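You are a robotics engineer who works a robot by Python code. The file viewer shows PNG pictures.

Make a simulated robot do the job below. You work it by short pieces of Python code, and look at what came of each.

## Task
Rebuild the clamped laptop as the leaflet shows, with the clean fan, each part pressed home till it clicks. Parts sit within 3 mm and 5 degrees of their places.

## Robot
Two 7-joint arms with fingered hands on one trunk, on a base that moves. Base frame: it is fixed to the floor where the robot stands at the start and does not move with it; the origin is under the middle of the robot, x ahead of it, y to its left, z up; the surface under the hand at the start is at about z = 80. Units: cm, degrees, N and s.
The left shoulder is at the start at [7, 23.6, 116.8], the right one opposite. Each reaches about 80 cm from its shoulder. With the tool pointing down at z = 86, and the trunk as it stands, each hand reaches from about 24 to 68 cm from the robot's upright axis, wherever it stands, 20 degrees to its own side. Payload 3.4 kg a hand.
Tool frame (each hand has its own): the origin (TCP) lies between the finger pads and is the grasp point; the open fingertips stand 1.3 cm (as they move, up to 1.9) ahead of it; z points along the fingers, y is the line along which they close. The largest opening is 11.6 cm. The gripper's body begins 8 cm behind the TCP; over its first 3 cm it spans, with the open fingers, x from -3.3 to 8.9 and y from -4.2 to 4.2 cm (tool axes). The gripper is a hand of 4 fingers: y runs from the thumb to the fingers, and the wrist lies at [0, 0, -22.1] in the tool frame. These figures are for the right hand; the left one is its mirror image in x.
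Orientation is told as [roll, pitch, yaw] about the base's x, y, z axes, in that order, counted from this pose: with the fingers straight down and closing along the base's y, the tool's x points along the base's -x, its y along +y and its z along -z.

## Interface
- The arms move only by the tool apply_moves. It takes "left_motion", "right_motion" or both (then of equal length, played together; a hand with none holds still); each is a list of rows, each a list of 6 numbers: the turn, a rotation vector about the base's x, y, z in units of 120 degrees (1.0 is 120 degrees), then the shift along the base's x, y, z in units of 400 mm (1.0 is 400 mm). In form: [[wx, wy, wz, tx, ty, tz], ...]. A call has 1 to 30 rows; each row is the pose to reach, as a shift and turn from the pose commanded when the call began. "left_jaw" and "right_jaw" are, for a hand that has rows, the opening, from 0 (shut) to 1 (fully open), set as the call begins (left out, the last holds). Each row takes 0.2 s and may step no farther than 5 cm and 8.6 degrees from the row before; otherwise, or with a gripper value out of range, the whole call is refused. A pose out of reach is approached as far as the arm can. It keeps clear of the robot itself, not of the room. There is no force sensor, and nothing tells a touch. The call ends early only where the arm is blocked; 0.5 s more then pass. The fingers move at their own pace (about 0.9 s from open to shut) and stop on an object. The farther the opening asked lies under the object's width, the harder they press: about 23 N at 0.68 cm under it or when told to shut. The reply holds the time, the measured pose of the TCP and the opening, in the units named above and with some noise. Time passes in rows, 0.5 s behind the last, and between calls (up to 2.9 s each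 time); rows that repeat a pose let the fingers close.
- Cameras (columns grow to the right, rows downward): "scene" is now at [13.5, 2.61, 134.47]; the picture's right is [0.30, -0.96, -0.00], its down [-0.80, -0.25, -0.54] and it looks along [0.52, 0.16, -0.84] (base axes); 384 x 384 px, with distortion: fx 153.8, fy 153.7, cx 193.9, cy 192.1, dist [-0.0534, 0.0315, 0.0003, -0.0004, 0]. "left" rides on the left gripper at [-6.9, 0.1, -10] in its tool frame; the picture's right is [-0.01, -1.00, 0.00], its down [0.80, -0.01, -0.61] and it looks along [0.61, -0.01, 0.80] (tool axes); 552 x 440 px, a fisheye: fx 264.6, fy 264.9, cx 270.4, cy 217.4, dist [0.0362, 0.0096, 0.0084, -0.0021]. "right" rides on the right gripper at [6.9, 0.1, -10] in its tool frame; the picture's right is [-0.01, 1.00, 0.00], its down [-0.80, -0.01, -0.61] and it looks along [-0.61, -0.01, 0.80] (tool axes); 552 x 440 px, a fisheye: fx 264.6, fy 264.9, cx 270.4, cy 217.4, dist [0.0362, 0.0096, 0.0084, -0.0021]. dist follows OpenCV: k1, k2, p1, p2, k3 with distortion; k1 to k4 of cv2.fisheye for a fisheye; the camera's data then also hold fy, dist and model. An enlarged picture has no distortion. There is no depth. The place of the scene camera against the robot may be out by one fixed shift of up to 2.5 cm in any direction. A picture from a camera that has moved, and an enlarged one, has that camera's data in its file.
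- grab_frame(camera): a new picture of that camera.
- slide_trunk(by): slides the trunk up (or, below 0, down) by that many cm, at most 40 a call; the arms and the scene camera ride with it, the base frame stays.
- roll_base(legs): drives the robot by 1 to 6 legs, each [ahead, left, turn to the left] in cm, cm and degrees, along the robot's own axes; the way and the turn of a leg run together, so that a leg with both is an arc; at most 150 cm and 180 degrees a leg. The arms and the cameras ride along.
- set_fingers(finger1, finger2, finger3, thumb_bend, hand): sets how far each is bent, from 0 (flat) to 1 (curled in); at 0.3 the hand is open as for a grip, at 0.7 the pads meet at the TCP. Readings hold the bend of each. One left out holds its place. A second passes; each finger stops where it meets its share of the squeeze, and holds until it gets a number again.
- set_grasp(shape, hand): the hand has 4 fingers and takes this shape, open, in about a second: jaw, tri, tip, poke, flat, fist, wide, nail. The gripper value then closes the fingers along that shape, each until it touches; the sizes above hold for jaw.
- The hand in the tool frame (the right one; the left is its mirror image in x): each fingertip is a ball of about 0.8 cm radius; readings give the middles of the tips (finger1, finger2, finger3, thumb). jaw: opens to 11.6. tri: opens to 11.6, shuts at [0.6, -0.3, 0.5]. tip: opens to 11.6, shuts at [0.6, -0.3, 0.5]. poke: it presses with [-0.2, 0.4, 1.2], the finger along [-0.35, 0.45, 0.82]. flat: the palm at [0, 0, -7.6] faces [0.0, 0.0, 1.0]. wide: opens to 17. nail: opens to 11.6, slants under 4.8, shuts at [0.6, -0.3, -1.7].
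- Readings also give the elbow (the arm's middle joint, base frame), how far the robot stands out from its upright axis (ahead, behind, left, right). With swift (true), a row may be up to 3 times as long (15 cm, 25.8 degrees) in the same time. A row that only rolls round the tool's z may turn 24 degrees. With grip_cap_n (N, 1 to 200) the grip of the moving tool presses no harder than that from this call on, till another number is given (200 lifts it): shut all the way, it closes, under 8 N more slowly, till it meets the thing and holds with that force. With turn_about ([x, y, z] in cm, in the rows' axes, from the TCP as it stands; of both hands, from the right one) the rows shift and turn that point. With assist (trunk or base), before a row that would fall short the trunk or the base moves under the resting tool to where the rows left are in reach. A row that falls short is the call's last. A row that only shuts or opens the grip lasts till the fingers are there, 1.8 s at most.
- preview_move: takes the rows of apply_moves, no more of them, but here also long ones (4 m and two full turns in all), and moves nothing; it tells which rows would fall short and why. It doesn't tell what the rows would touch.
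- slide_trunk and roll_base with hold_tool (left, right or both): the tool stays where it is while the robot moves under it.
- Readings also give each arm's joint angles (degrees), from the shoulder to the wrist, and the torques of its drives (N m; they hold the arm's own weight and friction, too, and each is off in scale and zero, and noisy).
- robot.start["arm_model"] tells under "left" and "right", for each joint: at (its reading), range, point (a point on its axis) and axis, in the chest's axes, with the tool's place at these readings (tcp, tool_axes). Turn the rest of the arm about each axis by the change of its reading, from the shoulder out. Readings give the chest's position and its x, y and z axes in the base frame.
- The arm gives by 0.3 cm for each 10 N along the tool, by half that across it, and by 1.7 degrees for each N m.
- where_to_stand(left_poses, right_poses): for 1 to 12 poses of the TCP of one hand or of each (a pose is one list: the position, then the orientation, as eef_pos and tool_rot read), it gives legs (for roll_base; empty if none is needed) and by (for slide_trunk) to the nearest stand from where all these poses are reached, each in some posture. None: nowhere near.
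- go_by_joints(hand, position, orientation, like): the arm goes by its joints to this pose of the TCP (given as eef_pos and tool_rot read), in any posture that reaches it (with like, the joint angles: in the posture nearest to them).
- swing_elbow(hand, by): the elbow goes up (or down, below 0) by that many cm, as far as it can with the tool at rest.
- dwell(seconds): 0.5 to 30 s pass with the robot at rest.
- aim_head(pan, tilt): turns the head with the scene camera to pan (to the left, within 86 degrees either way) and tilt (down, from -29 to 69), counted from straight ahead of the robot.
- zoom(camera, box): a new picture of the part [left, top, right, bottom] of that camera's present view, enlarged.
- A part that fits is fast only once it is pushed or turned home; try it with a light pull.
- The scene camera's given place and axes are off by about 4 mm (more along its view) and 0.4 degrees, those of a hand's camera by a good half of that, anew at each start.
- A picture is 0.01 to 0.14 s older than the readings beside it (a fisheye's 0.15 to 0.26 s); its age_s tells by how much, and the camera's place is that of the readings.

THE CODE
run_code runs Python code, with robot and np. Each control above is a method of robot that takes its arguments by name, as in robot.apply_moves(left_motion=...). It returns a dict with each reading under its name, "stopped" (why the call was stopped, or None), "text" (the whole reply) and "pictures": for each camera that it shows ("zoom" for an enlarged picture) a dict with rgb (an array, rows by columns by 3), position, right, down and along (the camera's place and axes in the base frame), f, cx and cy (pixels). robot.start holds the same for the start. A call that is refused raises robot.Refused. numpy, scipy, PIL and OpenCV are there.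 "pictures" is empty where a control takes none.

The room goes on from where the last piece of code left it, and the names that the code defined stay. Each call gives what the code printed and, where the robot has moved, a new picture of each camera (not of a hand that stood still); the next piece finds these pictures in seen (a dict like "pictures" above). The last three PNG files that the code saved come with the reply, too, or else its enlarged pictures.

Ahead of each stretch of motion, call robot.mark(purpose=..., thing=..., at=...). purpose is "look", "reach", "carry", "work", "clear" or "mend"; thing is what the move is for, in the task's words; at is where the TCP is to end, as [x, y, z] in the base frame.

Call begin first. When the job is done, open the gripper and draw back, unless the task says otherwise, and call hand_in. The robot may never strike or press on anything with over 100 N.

Request:
begin()

```text
The code runs in /workdir/runs/start0.
t: 0.0
left_eef_pos: [46.19, 30.72, 105.88]
left_tool_rot: [0.0, 0.1, 0.0]
left_width: 11.6
left_shape: jaw
left_bend: [0.3, 0.3, 0.3, 0.3]
left_fingertips: [[-1.89, 6.61, 0.56], [1.92, 6.61, 0.48], [1.92, -6.54, 0.52], [-1.93, -6.61, 0.47]]
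left_joint angles: [78.7, 59.6, -55.5, 101.4, -91.0, 115.2, -50.1]
left_joint torques: [6.74, 0.32, 6.66, -0.47, -0.08, 0.05, -0.01]
left_elbow: [22.4, 45.92, 115.24]
right_eef_pos: [53.41, -11.56, 105.18]
right_tool_rot: [-0.1, 0.0, -0.1]
right_width: 11.58
right_shape: jaw
right_bend: [0.3, 0.3, 0.3, 0.3]
right_fingertips: [[1.96, 6.62, 0.5], [-1.9, 6.6, 0.54], [-1.82, -6.54, 0.48], [1.91, -6.67, 0.49]]
right_joint angles: [83.1, 21.4, -59.5, 77.1, 76.2, -115.4, -39.3]
right_joint torques: [16.36, -0.07, 2.03, 1.9, 0.17, 0.08, 0.31]
right_elbow: [33.23, -31.25, 114.98]
trunk travel left (down, up): [-67.5, 26.5]
robot x, y, heading: [-0.22, -0.11, -0.1]
stands out: [58.4, 26.3, 53.5, 38.9]
chest position: [0.44, 0.12, 116.9]
chest axes: [[1.0, 0.0, -0.0031], [0.0, 1.0, -0.0008], [0.0031, 0.0008, 1.0]]
head pan, tilt: [17.2, 56.8]
at 0 s; pictures: scene, right, left
```

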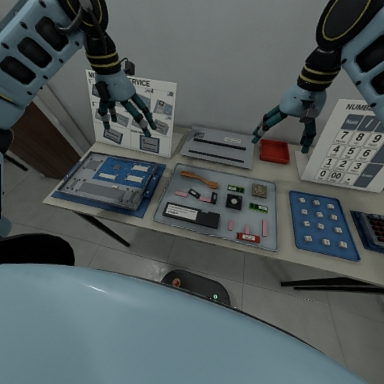

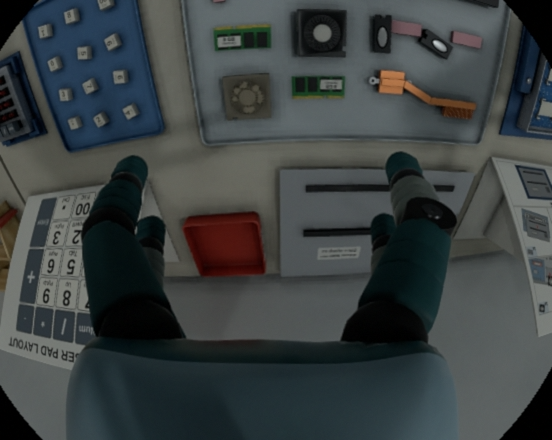

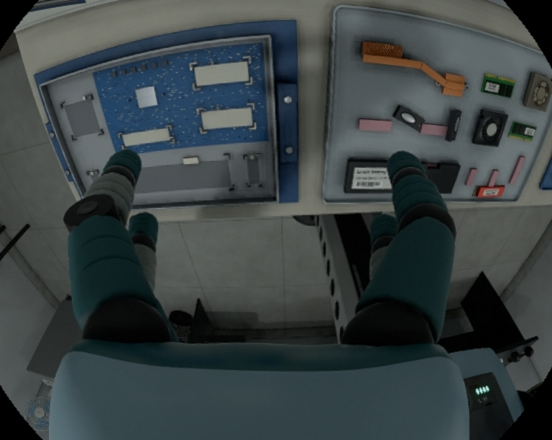

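```python
import numpy as np, cv2
from PIL import Image
print(robot.start.keys())
for k,v in robot.start['pictures'].items():
    print(k,{a:(b if a!='rgb' else b.shape) for a,b in v.items()})
print(robot.start['arm_model'])
def save(im,name,s=1):
    im=Image.fromarray(np.asarray(im).astype(np.uint8))
    if s!=1: im=im.resize((int(im.width*s),int(im.height*s)),Image.BICUBIC)
    im.save(name)
z=robot.zoom(camera='scene',box=[80,65,185,170]); print({a:(b if a!='rgb' else b.shape) for a,b in z['pictures']['zoom'].items()}); print(z['text'])
z=robot.zoom(camera='scene',box=[45,125,175,255])
z=robot.zoom(camera='scene',box=[150,140,285,275])
```

```text
dict_keys(['stopped', 'text', 't', 'left_eef_pos', 'left_tool_rot', 'left_width', 'left_shape', 'left_bend', 'left_fingertips', 'left_joint angles', 'left_joint torques', 'left_elbow', 'right_eef_pos', 'right_tool_rot', 'right_width', 'right_shape', 'right_bend', 'right_fingertips', 'right_joint angles', 'right_joint torques', 'right_elbow', 'trunk travel left (down, up)', 'robot x, y, heading', 'stands out', 'chest position', 'chest axes', 'head pan, tilt', 'pictures', 'arm_model'])
scene {'position': array([ 13.5 ,   2.61, 134.47]), 'right': array([ 2.957e-01, -9.553e-01, -2.000e-04]), 'down': array([-0.8012, -0.2479, -0.5445]), 'along': array([ 0.5202,  0.1612, -0.8387]), 'f': 153.8, 'cx': 193.9, 'cy': 192.1, 'fy': 153.7, 'dist': array([-0.0534,  0.0315,  0.0003, -0.0004,  0.    ]), 'model': 'radial', 'age_s': 0.032, 'rgb': (384, 384, 3)}
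right {'position': array([ 46.47, -11.53, 115.1 ]), 'right': array([ 7.6e-03,  1.0e+00, -9.0e-04]), 'down': array([ 0.7953, -0.0055,  0.6062]), 'along': array([ 0.6062, -0.0053, -0.7953]), 'f': 264.6, 'cx': 270.4, 'cy': 217.4, 'fy': 264.9, 'dist': array([ 0.0362,  0.0096,  0.0084, -0.0021]), 'model': 'fisheye', 'age_s': 0.2, 'rgb': (440, 552, 3)}
left {'position': array([ 53.06,  30.8 , 115.97]), 'right': array([ 9.5e-03, -1.0e+00, -3.0e-04]), 'down': array([-0.7948, -0.0077,  0.6069]), 'along': array([-0.6069, -0.0056, -0.7948]), 'f': 264.6, 'cx': 270.4, 'cy': 217.4, 'fy': 264.9, 'dist': array([ 0.0362,  0.0096,  0.0084, -0.0021]), 'model': 'fisheye', 'age_s': 0.223, 'rgb': (440, 552, 3)}
{'left': {'at': [78.69, 59.58, -55.53, 101.43, -91.03, 115.19, -50.13], 'range': [[-66.0, 170.0], [-23.0, 147.0], [-147.0, 147.0], [2.0, 144.0], [-164.0, 164.0], [-115.0, 115.0], [-172.0, 172.0]], 'point': [[6.64, 16.83, 0.04], [6.64, 23.52, 0.05], [10.71, 30.59, -0.75], [22.54, 45.91, -1.41], [31.11, 42.46, 2.72], [45.4, 30.48, 11.57], [45.43, 30.48, 6.07]], 'axis': [[0.0, -1.0, -0.0008], [0.1931, -0.0008, 0.9812], [-0.4968, -0.8624, 0.0971], [0.3197, -0.2859, -0.9034], [-0.6924, 0.5804, -0.4287], [0.641, 0.7676, 0.0039], [-0.0052, -0.0008, 1.0]], 'slides': [False, False, False, False, False, False, False], 'tcp': [45.52, 30.5, -10.57], 'tool_axes': [[-1.0, -0.0001, -0.0052], [-0.0001, 1.0, 0.0008], [0.0052, 0.0008, -1.0]]}, 'right': {'at': [83.06, 21.45, -59.49, 77.09, 76.17, -115.35, -39.3], 'range': [[-66.0, 170.0], [-23.0, 147.0], [-147.0, 147.0], [2.0, 144.0], [-164.0, 164.0], [-115.0, 115.0], [-172.0, 172.0]], 'point': [[6.64, -17.01, 0.02], [6.64, -23.7, 0.01], [14.22, -26.7, -0.89], [32.98, -31.4, -1.65], [40.86, -26.14, 1.93], [52.62, -11.71, 10.83], [52.65, -11.71, 5.33]], 'axis':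 [[0.0, -1.0, -0.0008], [-0.1177, 0.0008, -0.993], [0.9243, -0.3656, -0.1098], [-0.0829, -0.4732, 0.877], [0.5697, 0.6995, 0.4313], [0.7741, -0.6331, 0.0042], [0.0055, 0.0, -1.0]], 'slides': [False, False, False, False, False, False, False], 'tcp': [52.74, -11.7, -11.31], 'tool_axes': [[-1.0, -0.0005, -0.0055], [-0.0005, 1.0, 0.0], [0.0055, 0.0, -1.0]]}}
{'position': array([ 13.5 ,   2.61, 134.47]), 'right': array([ 2.957e-01, -9.553e-01, -2.000e-04]), 'down': array([-0.8012, -0.2479, -0.5445]), 'along': array([ 0.5202,  0.1612, -0.8387]), 'f': 546.9, 'cx': 414.9, 'cy': 462.8, 'age_s': 0.032, 'rgb': (384, 384, 3)}
3.56 times; it has an f, cx and cy of its own
at 0 s; pictures: 002_zoom.png, 003_zoom.png, 004_zoom.png
```

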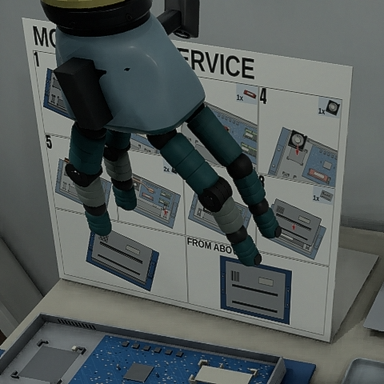

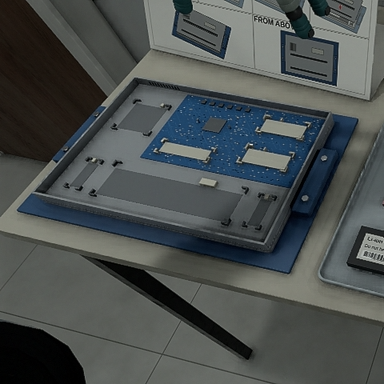

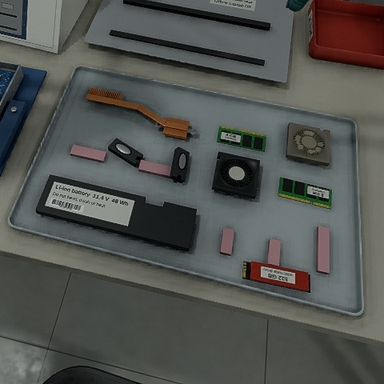

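```python
z=robot.zoom(camera='left',box=[30,10,310,230]); print({a:(b if a!='rgb' else b.shape) for a,b in z['pictures']['zoom'].items()}); print(z['text'])
z=robot.zoom(camera='left',box=[320,0,552,220])
z=robot.zoom(camera='right',box=[180,0,500,200])
```

```text
{'position': array([ 53.06,  30.8 , 115.97]), 'right': array([ 9.5e-03, -1.0e+00, -3.0e-04]), 'down': array([-0.7948, -0.0077,  0.6069]), 'along': array([-0.6069, -0.0056, -0.7948]), 'f': 316.3, 'cx': 493.5, 'cy': 478.6, 'age_s': 0.223, 'rgb': (552, 552, 3)}
1.20 times; it has an f, cx and cy of its own
at 0 s; pictures: 005_zoom.png, 006_zoom.png, 007_zoom.png
```

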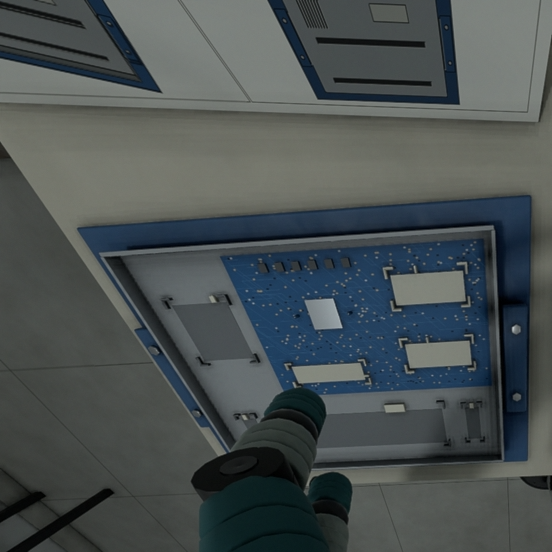

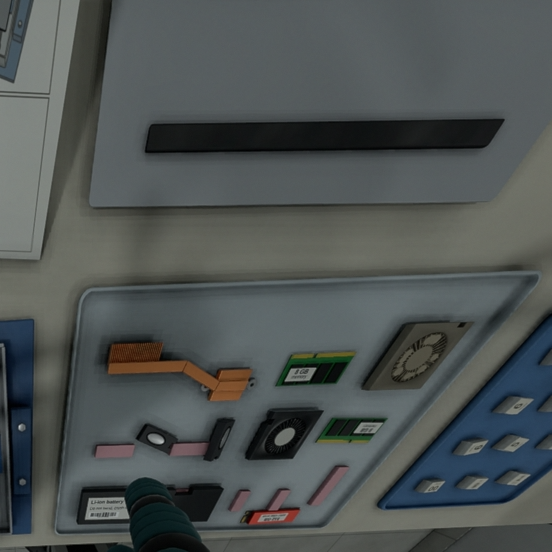

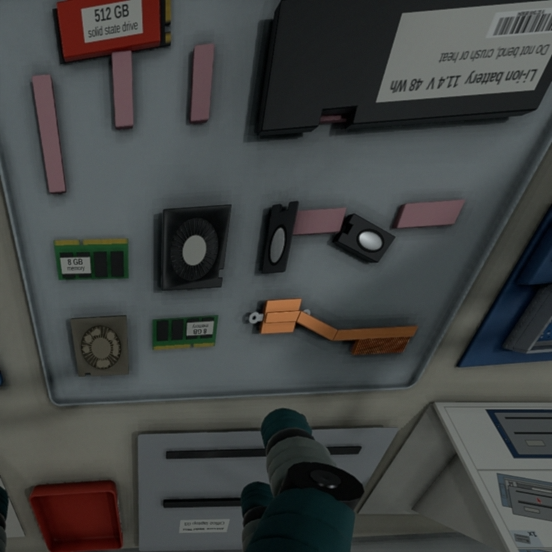

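```python
z=robot.zoom(camera='scene',box=[175,110,295,200])
z=robot.zoom(camera='scene',box=[120,70,184,134])
z=robot.zoom(camera='scene',box=[110,105,174,169])
```

```text
at 0 s; pictures: 008_zoom.png, 009_zoom.png, 010_zoom.png
```

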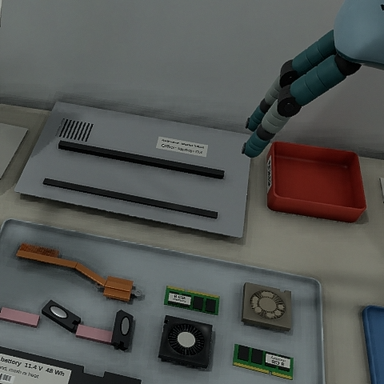

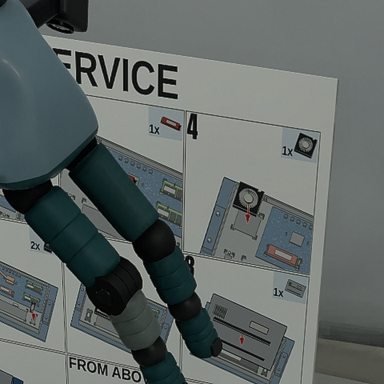

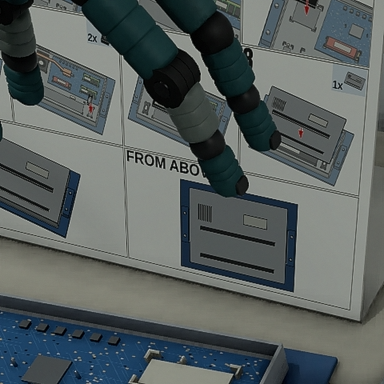

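```python
from scipy.spatial.transform import Rotation as Rot
from scipy.optimize import least_squares
def ray(p,uv):
    u,v=uv
    f=p['f']; fy=p.get('fy',f)
    m=p.get('model',None)
    if m is None or 'dist' not in p:
        x=(u-p['cx'])/f; y=(v-p['cy'])/fy
    else:
        K=np.array([[f,0,p['cx']],[0,fy,p['cy']],[0,0,1.]])
        pt=np.array([[[u,v]]],float)
        if m=='fisheye': x,y=cv2.fisheye.undistortPoints(pt,K,np.array(p['dist'],float))[0,0]
        else: x,y=cv2.undistortPoints(pt,K,np.array(p['dist'],float))[0,0]
    d=x*np.array(p['right'])+y*np.array(p['down'])+np.array(p['along'])
    return np.array(p['position'],float),d/np.linalg.norm(d)
def proj(p,P):
    P=np.atleast_2d(np.array(P,float))-p['position']
    c=np.stack([P@p['right'],P@p['down'],P@p['along']],1)
    f=p['f']; fy=p.get('fy',f); m=p.get('model',None)
    K=np.array([[f,0,p['cx']],[0,fy,p['cy']],[0,0,1.]])
    if m is None or 'dist' not in p:
        return np.stack([c[:,0]/c[:,2]*f+p['cx'],c[:,1]/c[:,2]*fy+p['cy']],1)
    if m=='fisheye':
        return cv2.fisheye.projectPoints(c[None],np.zeros(3),np.zeros(3),K,np.array(p['dist'],float))[0][0]
    return cv2.projectPoints(c,np.zeros(3),np.zeros(3),K,np.array(p['dist'],float))[0][:,0]
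def onz(p,uv,z):
    o,d=ray(p,uv); return o+d*(z-o[2])/d[2]
def tri(*obs):
    A=np.zeros((3,3));b=np.zeros(3);rs=[]
    for p,uv in obs:
        o,d=ray(p,uv);M=np.eye(3)-np.outer(d,d);A+=M;b+=M@o;rs.append((o,M))
    X=np.linalg.solve(A,b)
    return X,[round(float(np.linalg.norm(M@(X-o))),3) for o,M in rs]
S0=robot.start['pictures']
np.set_printoptions(precision=2,suppress=True,linewidth=150)
print('fan', tri((S0['left'],(491,128)),(S0['right'],(321,33))), tri((S0['left'],(491,128)),(S0['right'],(321,33)),(S0['scene'],(234,202))))
print('dirty fan', tri((S0['left'],(540,91)),(S0['right'],(246,97))))
for n,uv in dict(fl=(53,194),bl=(96,143),br=(166,165),fr=(143,217),trayfl=(154,221),traybl=(178,164),traybr=(276,183),trayfr=(276,251),cover_fl=(180,154),cover_fr=(251,169),leaf_l=(96,141),leaf_r=(171,158),edge1=(44,201),edge2=(300,263)).items():
    print(n,onz(S0['scene'],uv,80))
```

```text
fan (array([45.1 , -5.53, 80.75]), [0.122, 0.122]) (array([45.55, -4.61, 81.88]), [0.38, 1.157, 1.16])
dirty fan (array([ 53.37, -14.72,  80.64]), [0.033, 0.033])
fl [28.54 70.44 80.  ]
bl [62.06 73.6  80.  ]
br [58.12 30.41 80.  ]
fr [30.6  28.39 80.  ]
trayfl [30.38 23.63 80.  ]
traybl [60.41 25.14 80.  ]
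traybr [ 62.72 -20.43  80.  ]
trayfr [ 32.59 -20.96  80.  ]
cover_fl [67.16 26.58 80.  ]
cover_fr [67.69 -8.84 80.  ]
leaf_l [63.49 74.67 80.  ]
leaf_r [63.19 29.88 80.  ]
edge1 [24.68 71.27 80.  ]
edge2 [ 30.95 -28.72  80.  ]
at 0 s; pictures: none, as the robot has not moved
```

```python
LAST={k:v for k,v in S0.items()}
def cam(c):
    p=robot.grab_frame(camera=c)['pictures'][c]; LAST[c]=p; return p
def zat(c,P,half,refresh=False):
    if refresh: cam(c)
    p=LAST[c]; P=np.array(P,float)
    uv=proj(p,P)[0]; d=np.linalg.norm(P-p['position']); h=p['f']*half/d
    H,W=p['rgb'].shape[:2]
    box=[max(0,uv[0]-h),max(0,uv[1]-h),min(W,uv[0]+h),min(H,uv[1]+h)]
    return robot.zoom(camera=c,box=[int(round(b)) for b in box])['pictures']['zoom']
a=zat('right',[51,-8,81],9); b=zat('right',[45,5,81],9); c=zat('right',[35,-9,81],8)
print(a['f'],b['f'],c['f'])
```

```text
748.9 641.8 965.0
at 0 s; pictures: 011_zoom.png, 012_zoom.png, 013_zoom.png
```

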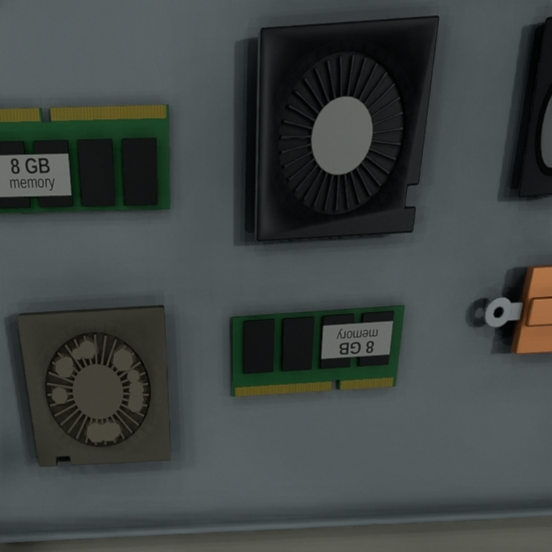

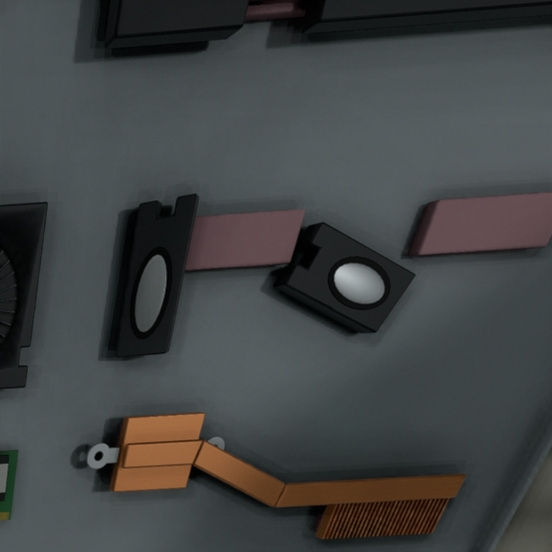

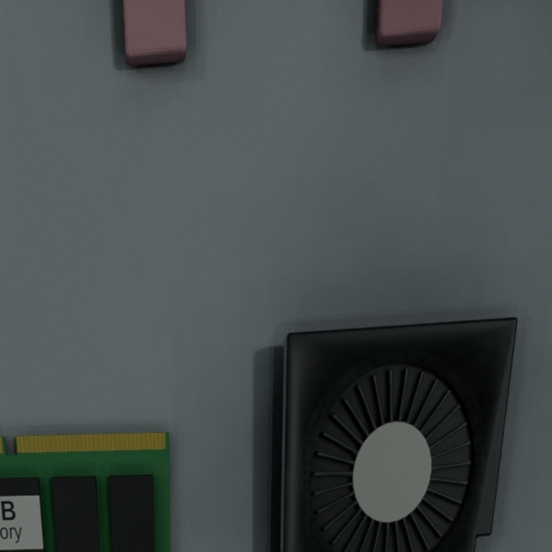

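```python
a=robot.zoom(camera='scene',box=[215,205,279,255]); b=robot.zoom(camera='scene',box=[165,160,229,224]); c=robot.zoom(camera='scene',box=[215,165,279,229])
```

```text
at 0 s; pictures: 014_zoom.png, 015_zoom.png, 016_zoom.png
```

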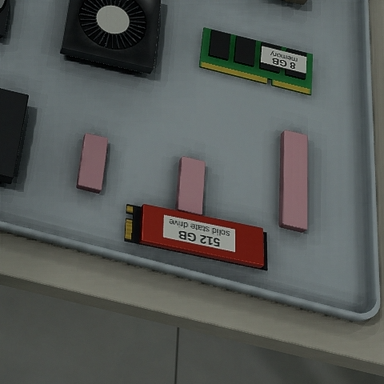

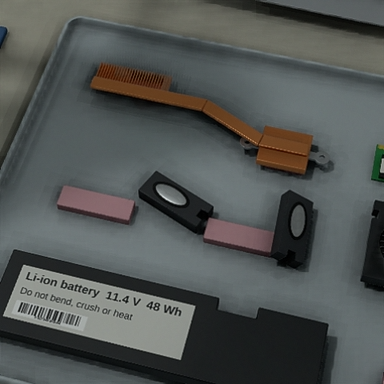

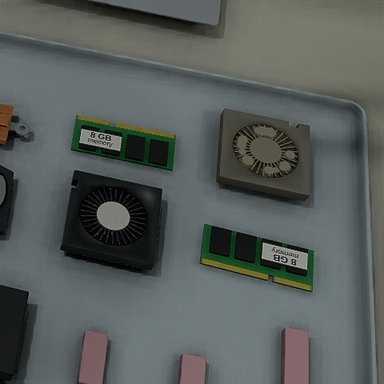

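```python
a=robot.zoom(camera='left',box=[290,190,552,440]); b=robot.zoom(camera='scene',box=[60,180,384,330])
for P in ([[46,-14,81,0,0,0],[52,-4,81,0,0,0],[50,62,82,0,0,0],[35,65,82,0,0,0],[33,-11,81,0,0,0]],[[46,-14,81,0,0,0],[52,-4,81,0,0,0],[50,62,82,0,0,0],[35,65,82,0,0,0],[68,8,84,0,0,90]]):
    r=robot.where_to_stand(left_poses=P); print(r['text'])
print(onz(S0['scene'],(195,270),15),onz(S0['scene'],(130,245),0),onz(S0['scene'],(282,284),0),onz(S0['scene'],(200,275),110))
```

```text
legs: [[15.0, 0.0, 0.0]]
by: -10.0
legs: [[22.5, 0.0, 0.0]]
by: 0.0
[25.43  5.51 15.  ] [28.75 64.94  0.  ] [ 36.89 -60.54   0.  ] [ 15.53   2.34 110.  ]
at 0 s; pictures: scene, 017_zoom.png, 018_zoom.png
```

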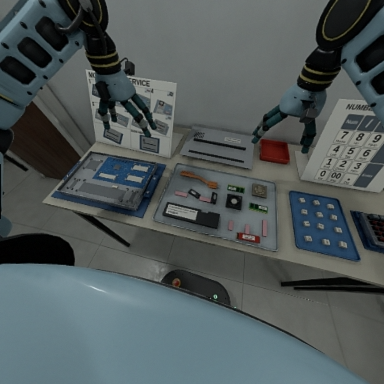

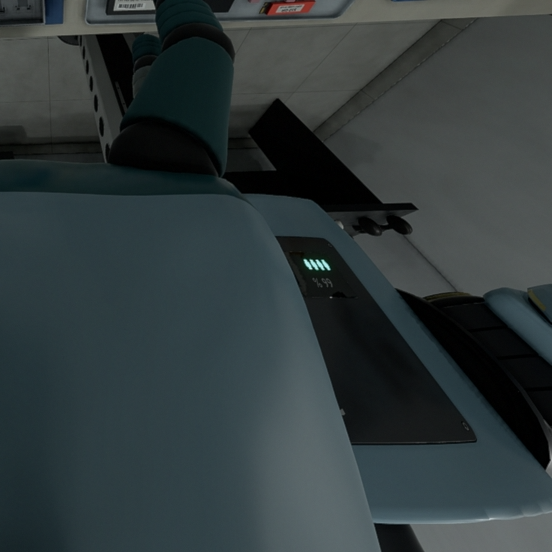

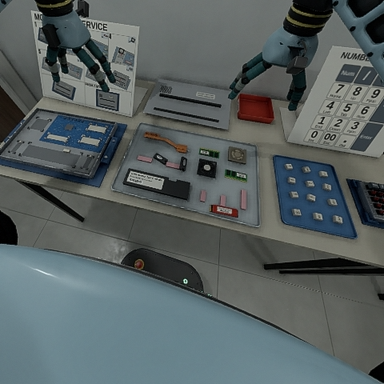

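```python
print(ray(S0['left'],(484,393)))
o,d=ray(S0['left'],(484,393))
for x in (10,12,14,16): print(o+d*(x-o[0])/d[0])
DB={}
def keep(name,p): DB[name]=p; return p
for n,uv in dict(ram1=(221,74),ram2=(227,118),ssd=(146,137),cpu=(146,96),fan=(80,118),spkR=(253,170),bat=(165,178),spkL=(92,172)).items():
    print(n,onz(S0['left'],uv,81.5))
keep('L0_ram',zat('left',[45.5,37.5,81.5],8)); keep('L0_cpu',zat('left',[44,48,81.5],8)); keep('L0_fan',zat('left',[44,58.5,81.5],7));
```

```text
(array([ 53.06,  30.8 , 115.97]), array([-0.75, -0.65, -0.11]))
[ 10.    -6.91 109.57]
[ 12.    -5.16 109.87]
[ 14.    -3.41 110.17]
[ 16.    -1.66 110.46]
ram1 [49.13 36.92 81.5 ]
ram2 [43.24 36.47 81.5 ]
ssd [41.11 48.61 81.5 ]
cpu [47.05 47.44 81.5 ]
fan [45.22 59.33 81.5 ]
spkR [35.39 33.17 81.5 ]
bat [34.24 46.93 81.5 ]
spkL [35.93 60.27 81.5 ]
at 0 s; pictures: 022_zoom.png, 023_zoom.png, 024_zoom.png
```

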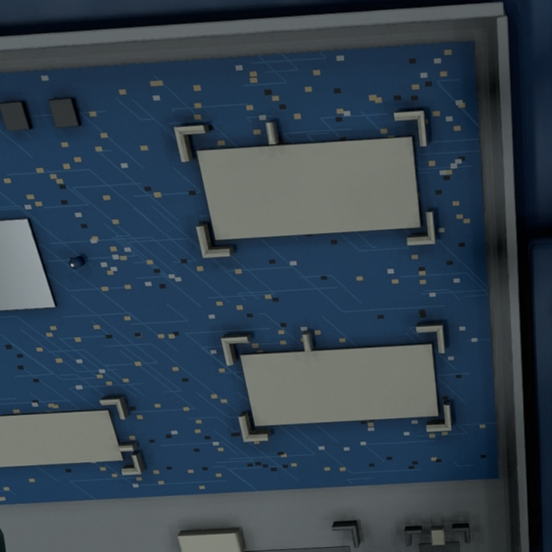

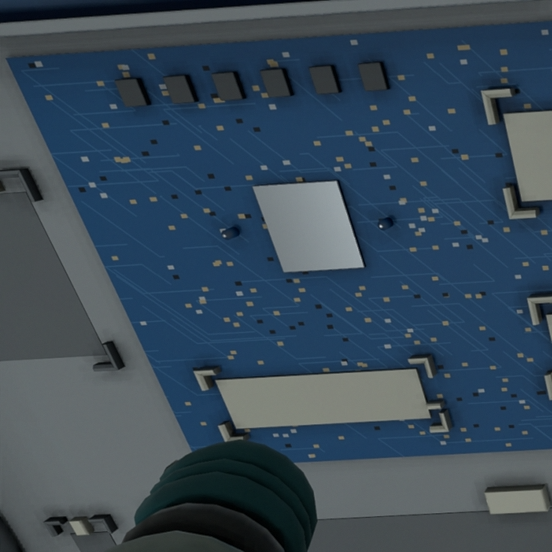

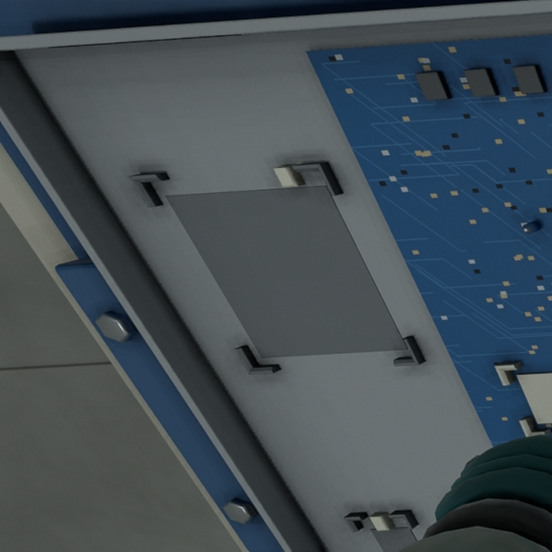

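```python
AM=robot.start['arm_model']
R0=np.diag([-1.,1,-1])
def Rof(rpy): return Rot.from_euler('xyz',rpy,degrees=True).as_matrix()@R0
def rpyof(R): return Rot.from_matrix(R@R0.T).as_euler('xyz',degrees=True)
def fk(h,q,full=False):
    m=AM[h]; R=np.eye(3); t=np.zeros(3); pts=[]
    for i in range(7):
        a=np.array(m['axis'][i]); p=np.array(m['point'][i])
        pts.append(R@p+t)
        Ri=Rot.from_rotvec(a/np.linalg.norm(a)*np.radians(q[i]-m['at'][i])).as_matrix()
        t=R@(p-Ri@p)+t; R=R@Ri
    P=R@np.array(m['tcp'])+t; T=R@np.array(m['tool_axes']).T
    return (P,T,pts) if full else (P,T)
def ik(h,P,R,chest,q0=None,w=0.002):
    m=AM[h]; lo,hi=np.array(m['range']).T
    q0=np.clip(np.array(m['at'] if q0 is None else q0),lo+1e-3,hi-1e-3)
    def res(q):
        p,T=fk(h,q); return np.r_[p+chest-P,20*Rot.from_matrix(T@R.T).as_rotvec(),w*(q-q0)]
    s=least_squares(res,q0,bounds=(lo,hi))
    return s.x,np.linalg.norm(s.fun[:6])
poses={'ramA':(52.5,-4,81),'ramB':(46,-14,81),'ssd':(33,-11,81),'slot1':(49,37,82),'ssdslot':(41,48.6,82),'fanbay':(45,59.3,82),'spkL':(36,60.3,82),'spkR':(35.4,33,82),'bat':(35,8,82),'cover':(68,8,84),'coverpl':(42,47,84)}
for ch in ([12.4,0,116.9],[15.4,0,111.9]):
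  print(ch)
  for n,P in poses.items():
    out=[]
    for yaw in (-90,90):
        q,e=ik('left',np.array(P),Rof([0,0,yaw]),np.array(ch)); out.append(f"{yaw}: {np.round(q).astype(int)} e={e:.2f}")
    print(n,out)
```

```text
[12.4, 0, 116.9]
ramA ['-90: [  65    9  -88   88 -114   88 -101] e=0.00', '90: [  47    6  -68   88 -134  101   70] e=0.00']
ramB ['-90: [  64   -9  -92   79 -115   88  -91] e=0.00', '90: [  46  -12  -74   79 -138  101   79] e=0.00']
ssd ['-90: [  59   -5  -98  105 -121   93  -68] e=0.00', '90: [  26   -6  -78  105 -153  114   89] e=0.00']
slot1 ['-90: [  54   85  -77  117 -103   71 -146] e=0.00', '90: [  53   85  -75  117 -103   72   34] e=0.00']
ssdslot ['-90: [  60  106  -91  116  -95   60 -170] e=0.00', '90: [ 63 106 -93 116 -96  61  10] e=0.00']
fanbay ['-90: [  13  103  -49   97  -90   53 -172] e=3.62', '90: [ 59  97 -86  86 -84  64 -12] e=0.00']
spkL ['-90: [  18  116  -69  109  -90   38 -172] e=4.10', '90: [  68  112 -100   97  -85   59  -17] e=0.00']
spkR ['-90: [  50  104  -88  144 -115   62 -133] e=0.45', '90: [  59  104  -96  144 -116   64   46] e=0.45']
bat ['-90: [  57   38  -95  139 -126   93  -79] e=0.00', '90: [  20   33  -65  139 -145  113   81] e=0.00']
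cover ['-90: [  71   15  -79   62 -108   87 -134] e=0.00', '90: [  64   13  -67   62 -120   92   43] e=0.00']
coverpl ['-90: [  62  106  -88  118  -95   65 -167] e=0.00', '90: [ 64 106 -90 118 -96  65  13] e=0.00']
[15.4, 0, 111.9]
ramA ['-90: [  68   11  -85   99 -111   94  -94] e=0.00', '90: [  49    6  -66   99 -131  110   76] e=0.00']
ramB ['-90: [  68   -9  -89   89 -111   94  -83] e=0.00', '90: [  47  -12  -72   88 -136  110   85] e=0.00']
ssd ['-90: [  64   -9  -95  112 -115   98  -60] e=0.00', '90: [  41   -9  -86  112 -134  115  108] e=0.00']
slot1 ['-90: [  60   94  -77  127  -98   76 -146] e=0.00', '90: [ 61  94 -78 127 -98  76  34] e=0.00']
ssdslot ['-90: [  57  117  -83  124  -90   63 -172] e=0.19', '90: [ 72 117 -93 124 -94  69   7] e=0.00']
fanbay ['-90: [  36  110  -65  106  -90   60 -172] e=4.06', '90: [ 68 106 -88  95 -85  71 -12] e=0.00']
spkL ['-90: [  26  126  -73  117  -90   41 -172] e=5.04', '90: [ 77 122 -98 104 -88  70 -19] e=0.00']
spkR ['-90: [  62  111  -89  144  -97   70 -147] e=3.68', '90: [ 65 111 -92 144 -98  71  33] e=3.68']
bat ['-90: [  62   33  -92  144 -115  100  -70] e=1.23', '90: [  40   31  -76  144 -126  115  100] e=1.22']
cover ['-90: [  74   21  -77   77 -106   93 -127] e=0.00', '90: [  65   18  -64   77 -118  101   50] e=0.00']
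coverpl ['-90: [  71  116  -88  126  -92   73 -170] e=0.00', '90: [ 73 116 -89 126 -93  74  10] e=0.00']
at 0 s; pictures: none, as the robot has not moved
```

```python
import os,glob
def quiet():
    pass
keep('R0_ramA',zat('right',[52.5,-4,81],5)); keep('R0_ramB',zat('right',[46,-14,81],5)); keep('R0_fan',zat('right',[45,-5.5,81],5))
keep('R0_spk',zat('right',[44,5,81],7)); keep('R0_hs',zat('right',[52,9,81],9)); keep('R0_cover',zat('right',[70,6,82],20))
keep('L0_spk',zat('left',[44,5,81],7)); keep('L0_hs',zat('left',[52,9,81],9)); keep('L0_ssd',zat('left',[33,-11,81],6)); keep('L0_bat',zat('left',[35,8,81],11))
keep('L0_spkR',zat('left',[35.4,33.2,81.5],5)); keep('L0_ram1',zat('left',[49.1,36.9,81.5],5)); keep('L0_ram2',zat('left',[43.2,36.5,81.5],5)); keep('L0_ssdslot',zat('left',[41.1,48.6,81.5],5.5))
keep('L0_spkL',zat('left',[36,60.3,81.5],5))
robot.mark(purpose='reach',thing='memory module',at=[46.2,30.7,105.9])
r=robot.roll_base(legs=[[10,0,0]],hold_tool='both')
print(r['text'])
save(np.hstack([DB['L0_spkR']['rgb'],DB['L0_spkL']['rgb'],DB['L0_bat']['rgb']]),'a.png')
```

```text
t: 2.7
left_eef_pos: [46.24, 30.71, 105.89]
left_tool_rot: [-0.1, 0.1, 0.0]
left_width: 11.6
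left_shape: jaw
left_bend: [0.3, 0.3, 0.3, 0.3]
left_fingertips: [[-1.89, 6.61, 0.56], [1.92, 6.61, 0.48], [1.92, -6.54, 0.52], [-1.93, -6.61, 0.47]]
left_joint angles: [74.0, 77.3, -50.0, 125.2, -78.4, 111.7, -41.1]
left_joint torques: [4.5, 0.34, 5.57, -1.59, -0.08, 0.08, -0.04]
left_elbow: [25.52, 49.86, 116.45]
right_eef_pos: [53.43, -11.56, 105.3]
right_tool_rot: [-0.1, 0.0, -0.1]
right_width: 11.58
right_shape: jaw
right_bend: [0.3, 0.3, 0.3, 0.3]
right_fingertips: [[1.96, 6.62, 0.5], [-1.9, 6.6, 0.54], [-1.82, -6.54, 0.48], [1.91, -6.67, 0.49]]
right_joint angles: [80.8, 33.0, -60.3, 105.7, 88.8, -115.8, -19.6]
right_joint torques: [13.54, -0.35, 1.99, 0.86, 0.19, 0.02, 0.21]
right_elbow: [41.39, -36.36, 114.37]
trunk travel left (down, up): [-67.5, 26.5]
robot x, y, heading: [10.13, -0.28, 0.1]
stands out: [47.9, 26.3, 56.9, 43.5]
chest position: [10.4, 0.19, 116.81]
chest axes: [[1.0, 0.0001, -0.0023], [-0.0001, 1.0, -0.0008], [0.0023, 0.0008, 1.0]]
head pan, tilt: [17.2, 56.8]
at 3 s; pictures: scene, a.png
```

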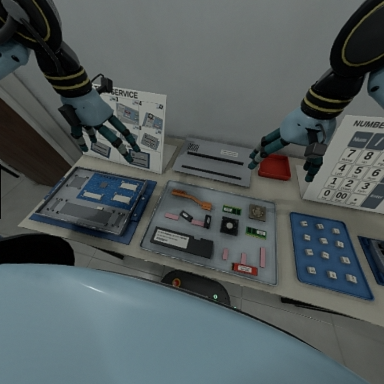

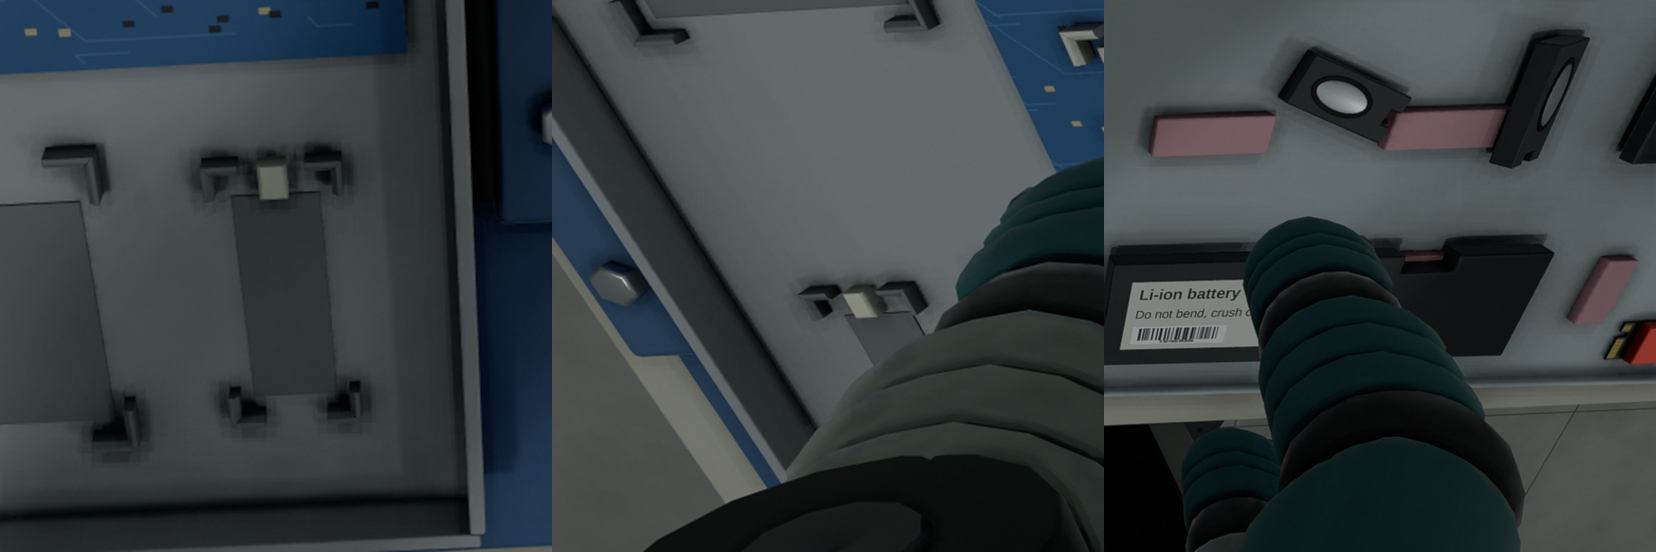

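```python
LAST['scene']=seen['scene']
print(seen['scene']['position'])
a=robot.zoom(camera='scene',box=[85,75,175,165]); b=robot.zoom(camera='scene',box=[88,85,152,149]); c=robot.zoom(camera='scene',box=[112,95,176,159])
```

```text
[ 23.51   2.6  134.49]
at 3 s; pictures: 042_zoom.png, 043_zoom.png, 044_zoom.png
```

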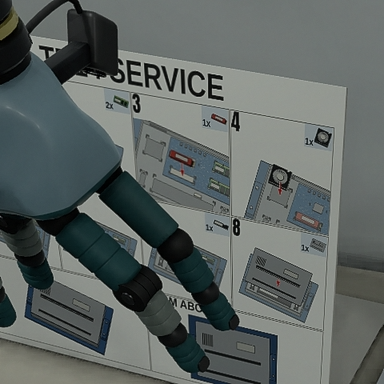

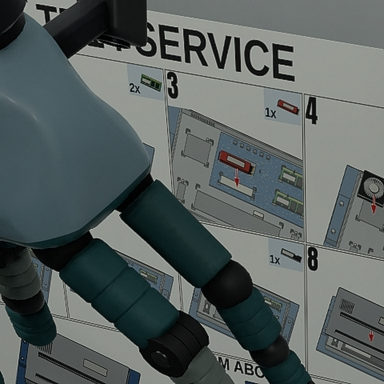

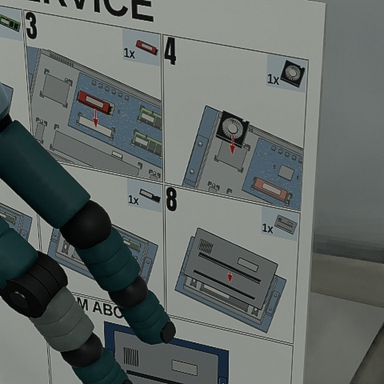

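```python
def zs(P,half=None,c='scene'):
    p=LAST[c]; uv=proj(p,np.array(P,float))[0]; h=32 if half is None else half
    return robot.zoom(camera=c,box=[int(round(uv[0]-h)),int(round(uv[1]-h)),int(round(uv[0]-h))+2*h,int(round(uv[1]-h))+2*h])['pictures']['zoom']
keep('S1_ram',zs([49,-6,81])); keep('S1_ssd',zs([36,-7,81])); keep('S1_spk',zs([48,10,81])); keep('S1_bat',zs([35,11,81]));keep('S1_cover',zs([70,9,82],45))
keep('S1_slots',zs([44,40,82])); keep('S1_lapL',zs([42,56,82]))
robot.mark(purpose='reach',thing='memory module',at=[52.5,-4,90])
r=robot.set_grasp(shape='nail',hand='left')
print(r['text'])
save(np.hstack([DB['S1_ram']['rgb'],DB['S1_slots']['rgb'],DB['S1_lapL']['rgb']]),'a.png',1.5)
```

```text
t: 3.6
left_eef_pos: [46.23, 30.63, 105.97]
left_tool_rot: [-0.1, 0.1, 0.0]
left_width: 11.6
left_shape: nail
left_bend: [0.3, 0.3, 0.3, 0.3]
left_fingertips: [[-1.89, 6.61, 0.56], [1.92, 6.61, 0.48], [1.92, -6.54, 0.52], [-1.93, -6.61, 0.47]]
left_joint angles: [74.0, 77.2, -50.1, 125.1, -78.4, 111.8, -41.1]
left_joint torques: [5.22, 0.84, 5.81, -1.2, -0.07, -0.04, 0.04]
left_elbow: [25.52, 49.86, 116.45]
right_eef_pos: [53.47, -11.56, 105.28]
right_tool_rot: [-0.1, 0.1, -0.1]
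right_width: 11.58
right_shape: jaw
right_bend: [0.3, 0.3, 0.3, 0.3]
right_fingertips: [[1.96, 6.62, 0.5], [-1.9, 6.6, 0.54], [-1.82, -6.54, 0.48], [1.91, -6.67, 0.49]]
right_joint angles: [80.8, 32.9, -60.3, 105.6, 88.8, -115.8, -19.7]
right_joint torques: [13.6, 0.13, 2.28, 1.1, 0.16, 0.09, 0.27]
right_elbow: [41.39, -36.36, 114.37]
trunk travel left (down, up): [-67.5, 26.5]
robot x, y, heading: [10.12, -0.28, 0.1]
stands out: [47.9, 26.3, 56.9, 43.5]
chest position: [10.41, 0.19, 116.81]
chest axes: [[1.0, 0.0001, -0.0025], [-0.0001, 1.0, -0.0008], [0.0025, 0.0008, 1.0]]
head pan, tilt: [17.2, 56.8]
at 4 s; pictures: scene, a.png
```

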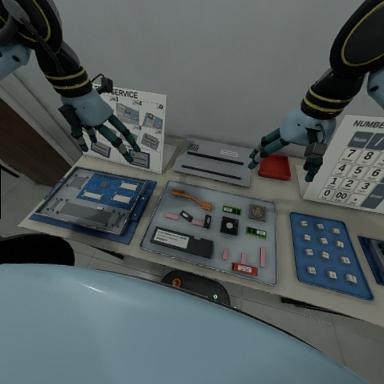

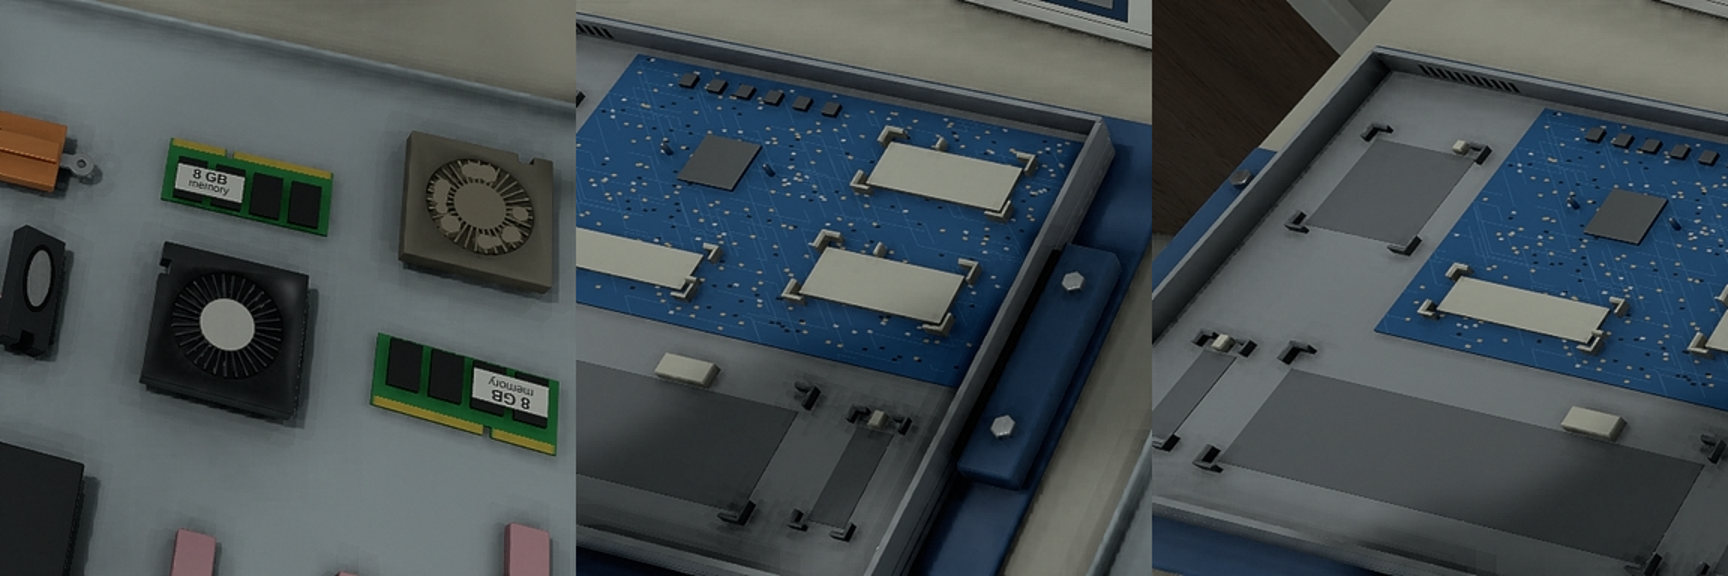

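```python
from PIL import ImageDraw
def ortho(p,c,half,z,n=700,grid=1.0,gain=1.5,marks=None,label=''):
    # top-down view: up=+x, left=+y
    s=2*half/n
    ii,jj=np.meshgrid(np.arange(n),np.arange(n),indexing='ij')
    X=c[0]+half-(ii+.5)*s; Y=c[1]+half-(jj+.5)*s
    uv=proj(p,np.stack([X.ravel(),Y.ravel(),np.full(n*n,z)],1)).reshape(n,n,2).astype(np.float32)
    im=cv2.remap(np.ascontiguousarray(p['rgb']),uv[...,0],uv[...,1],cv2.INTER_CUBIC)
    im=Image.fromarray(np.clip(im.astype(float)*gain,0,255).astype(np.uint8)); d=ImageDraw.Draw(im,'RGBA')
    if grid:
        for x in np.arange(np.ceil((c[0]-half)/grid)*grid,c[0]+half,grid):
            i=(c[0]+half-x)/s-.5; d.line([(0,i),(n,i)],fill=(255,255,0,70)); d.text((2,i-11),f'{x:g}',fill=(255,255,0,255))
        for y in np.arange(np.ceil((c[1]-half)/grid)*grid,c[1]+half,grid):
            j=(c[1]+half-y)/s-.5; d.line([(j,0),(j,n)],fill=(255,255,0,70)); d.text((j+2,2),f'{y:g}',fill=(255,255,0,255))
    for poly in (marks or []):
        pts=[((c[1]+half-q[1])/s-.5,(c[0]+half-q[0])/s-.5) for q in poly]
        d.line(pts+[pts[0]],fill=(255,0,255,200))
    d.text((n//2,n-14),label,fill=(0,255,255,255))
    return np.array(im)
def show(ims,name='a.png'):
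    H=max(i.shape[0] for i in ims)
    save(np.hstack([np.pad(i,((0,H-i.shape[0]),(0,4),(0,0))) for i in ims]),name)
def big(p,s=1.5,gain=1.5,pts=None,polys=None,ticks=50):
    im=np.clip(p['rgb'].astype(float)*gain,0,255).astype(np.uint8)
    im=Image.fromarray(im); im=im.resize((int(im.width*s),int(im.height*s)),Image.BICUBIC); d=ImageDraw.Draw(im,'RGBA')
    T=lambda uv:((uv[0]+.5)*s-.5,(uv[1]+.5)*s-.5)
    if ticks:
        for k in range(0,p['rgb'].shape[1],ticks):
            u=T((k,k))[0]; d.line([(u,0),(u,8)],fill=(255,255,0,255)); d.text((u+2,8),str(k),fill=(255,255,0,255))
            d.line([(0,u),(8,u)],fill=(255,255,0,255)); d.text((10,u-5),str(k),fill=(255,255,0,255))
    for P in (pts if pts is not None else []):
        u,v=T(proj(p,P)[0]); d.line([(u-6,v),(u+6,v)],fill=(255,0,255,255)); d.line([(u,v-6),(u,v+6)],fill=(255,0,255,255))
    for poly in (polys or []):
        q=[T(x) for x in proj(p,poly)]; d.line(q+[q[0]],fill=(255,0,255,200))
    return np.array(im)
cam('left'); keep('L1_ramA',zat('left',[52.5,-4,81],6)); keep('L1_ramB',zat('left',[46,-14,81],6))
show([ortho(DB[k],[52.5,-4.5],4.5,80.5,n=600,label=k) for k in ('R0_ramA','L1_ramA','S1_ram')])
show([ortho(DB[k],[46,-14],4.5,80.5,n=600,label=k) for k in ('R0_ramB','L1_ramB','S1_ram')],'b.png')
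```

```text
at 4 s; pictures: a.png, b.png
```

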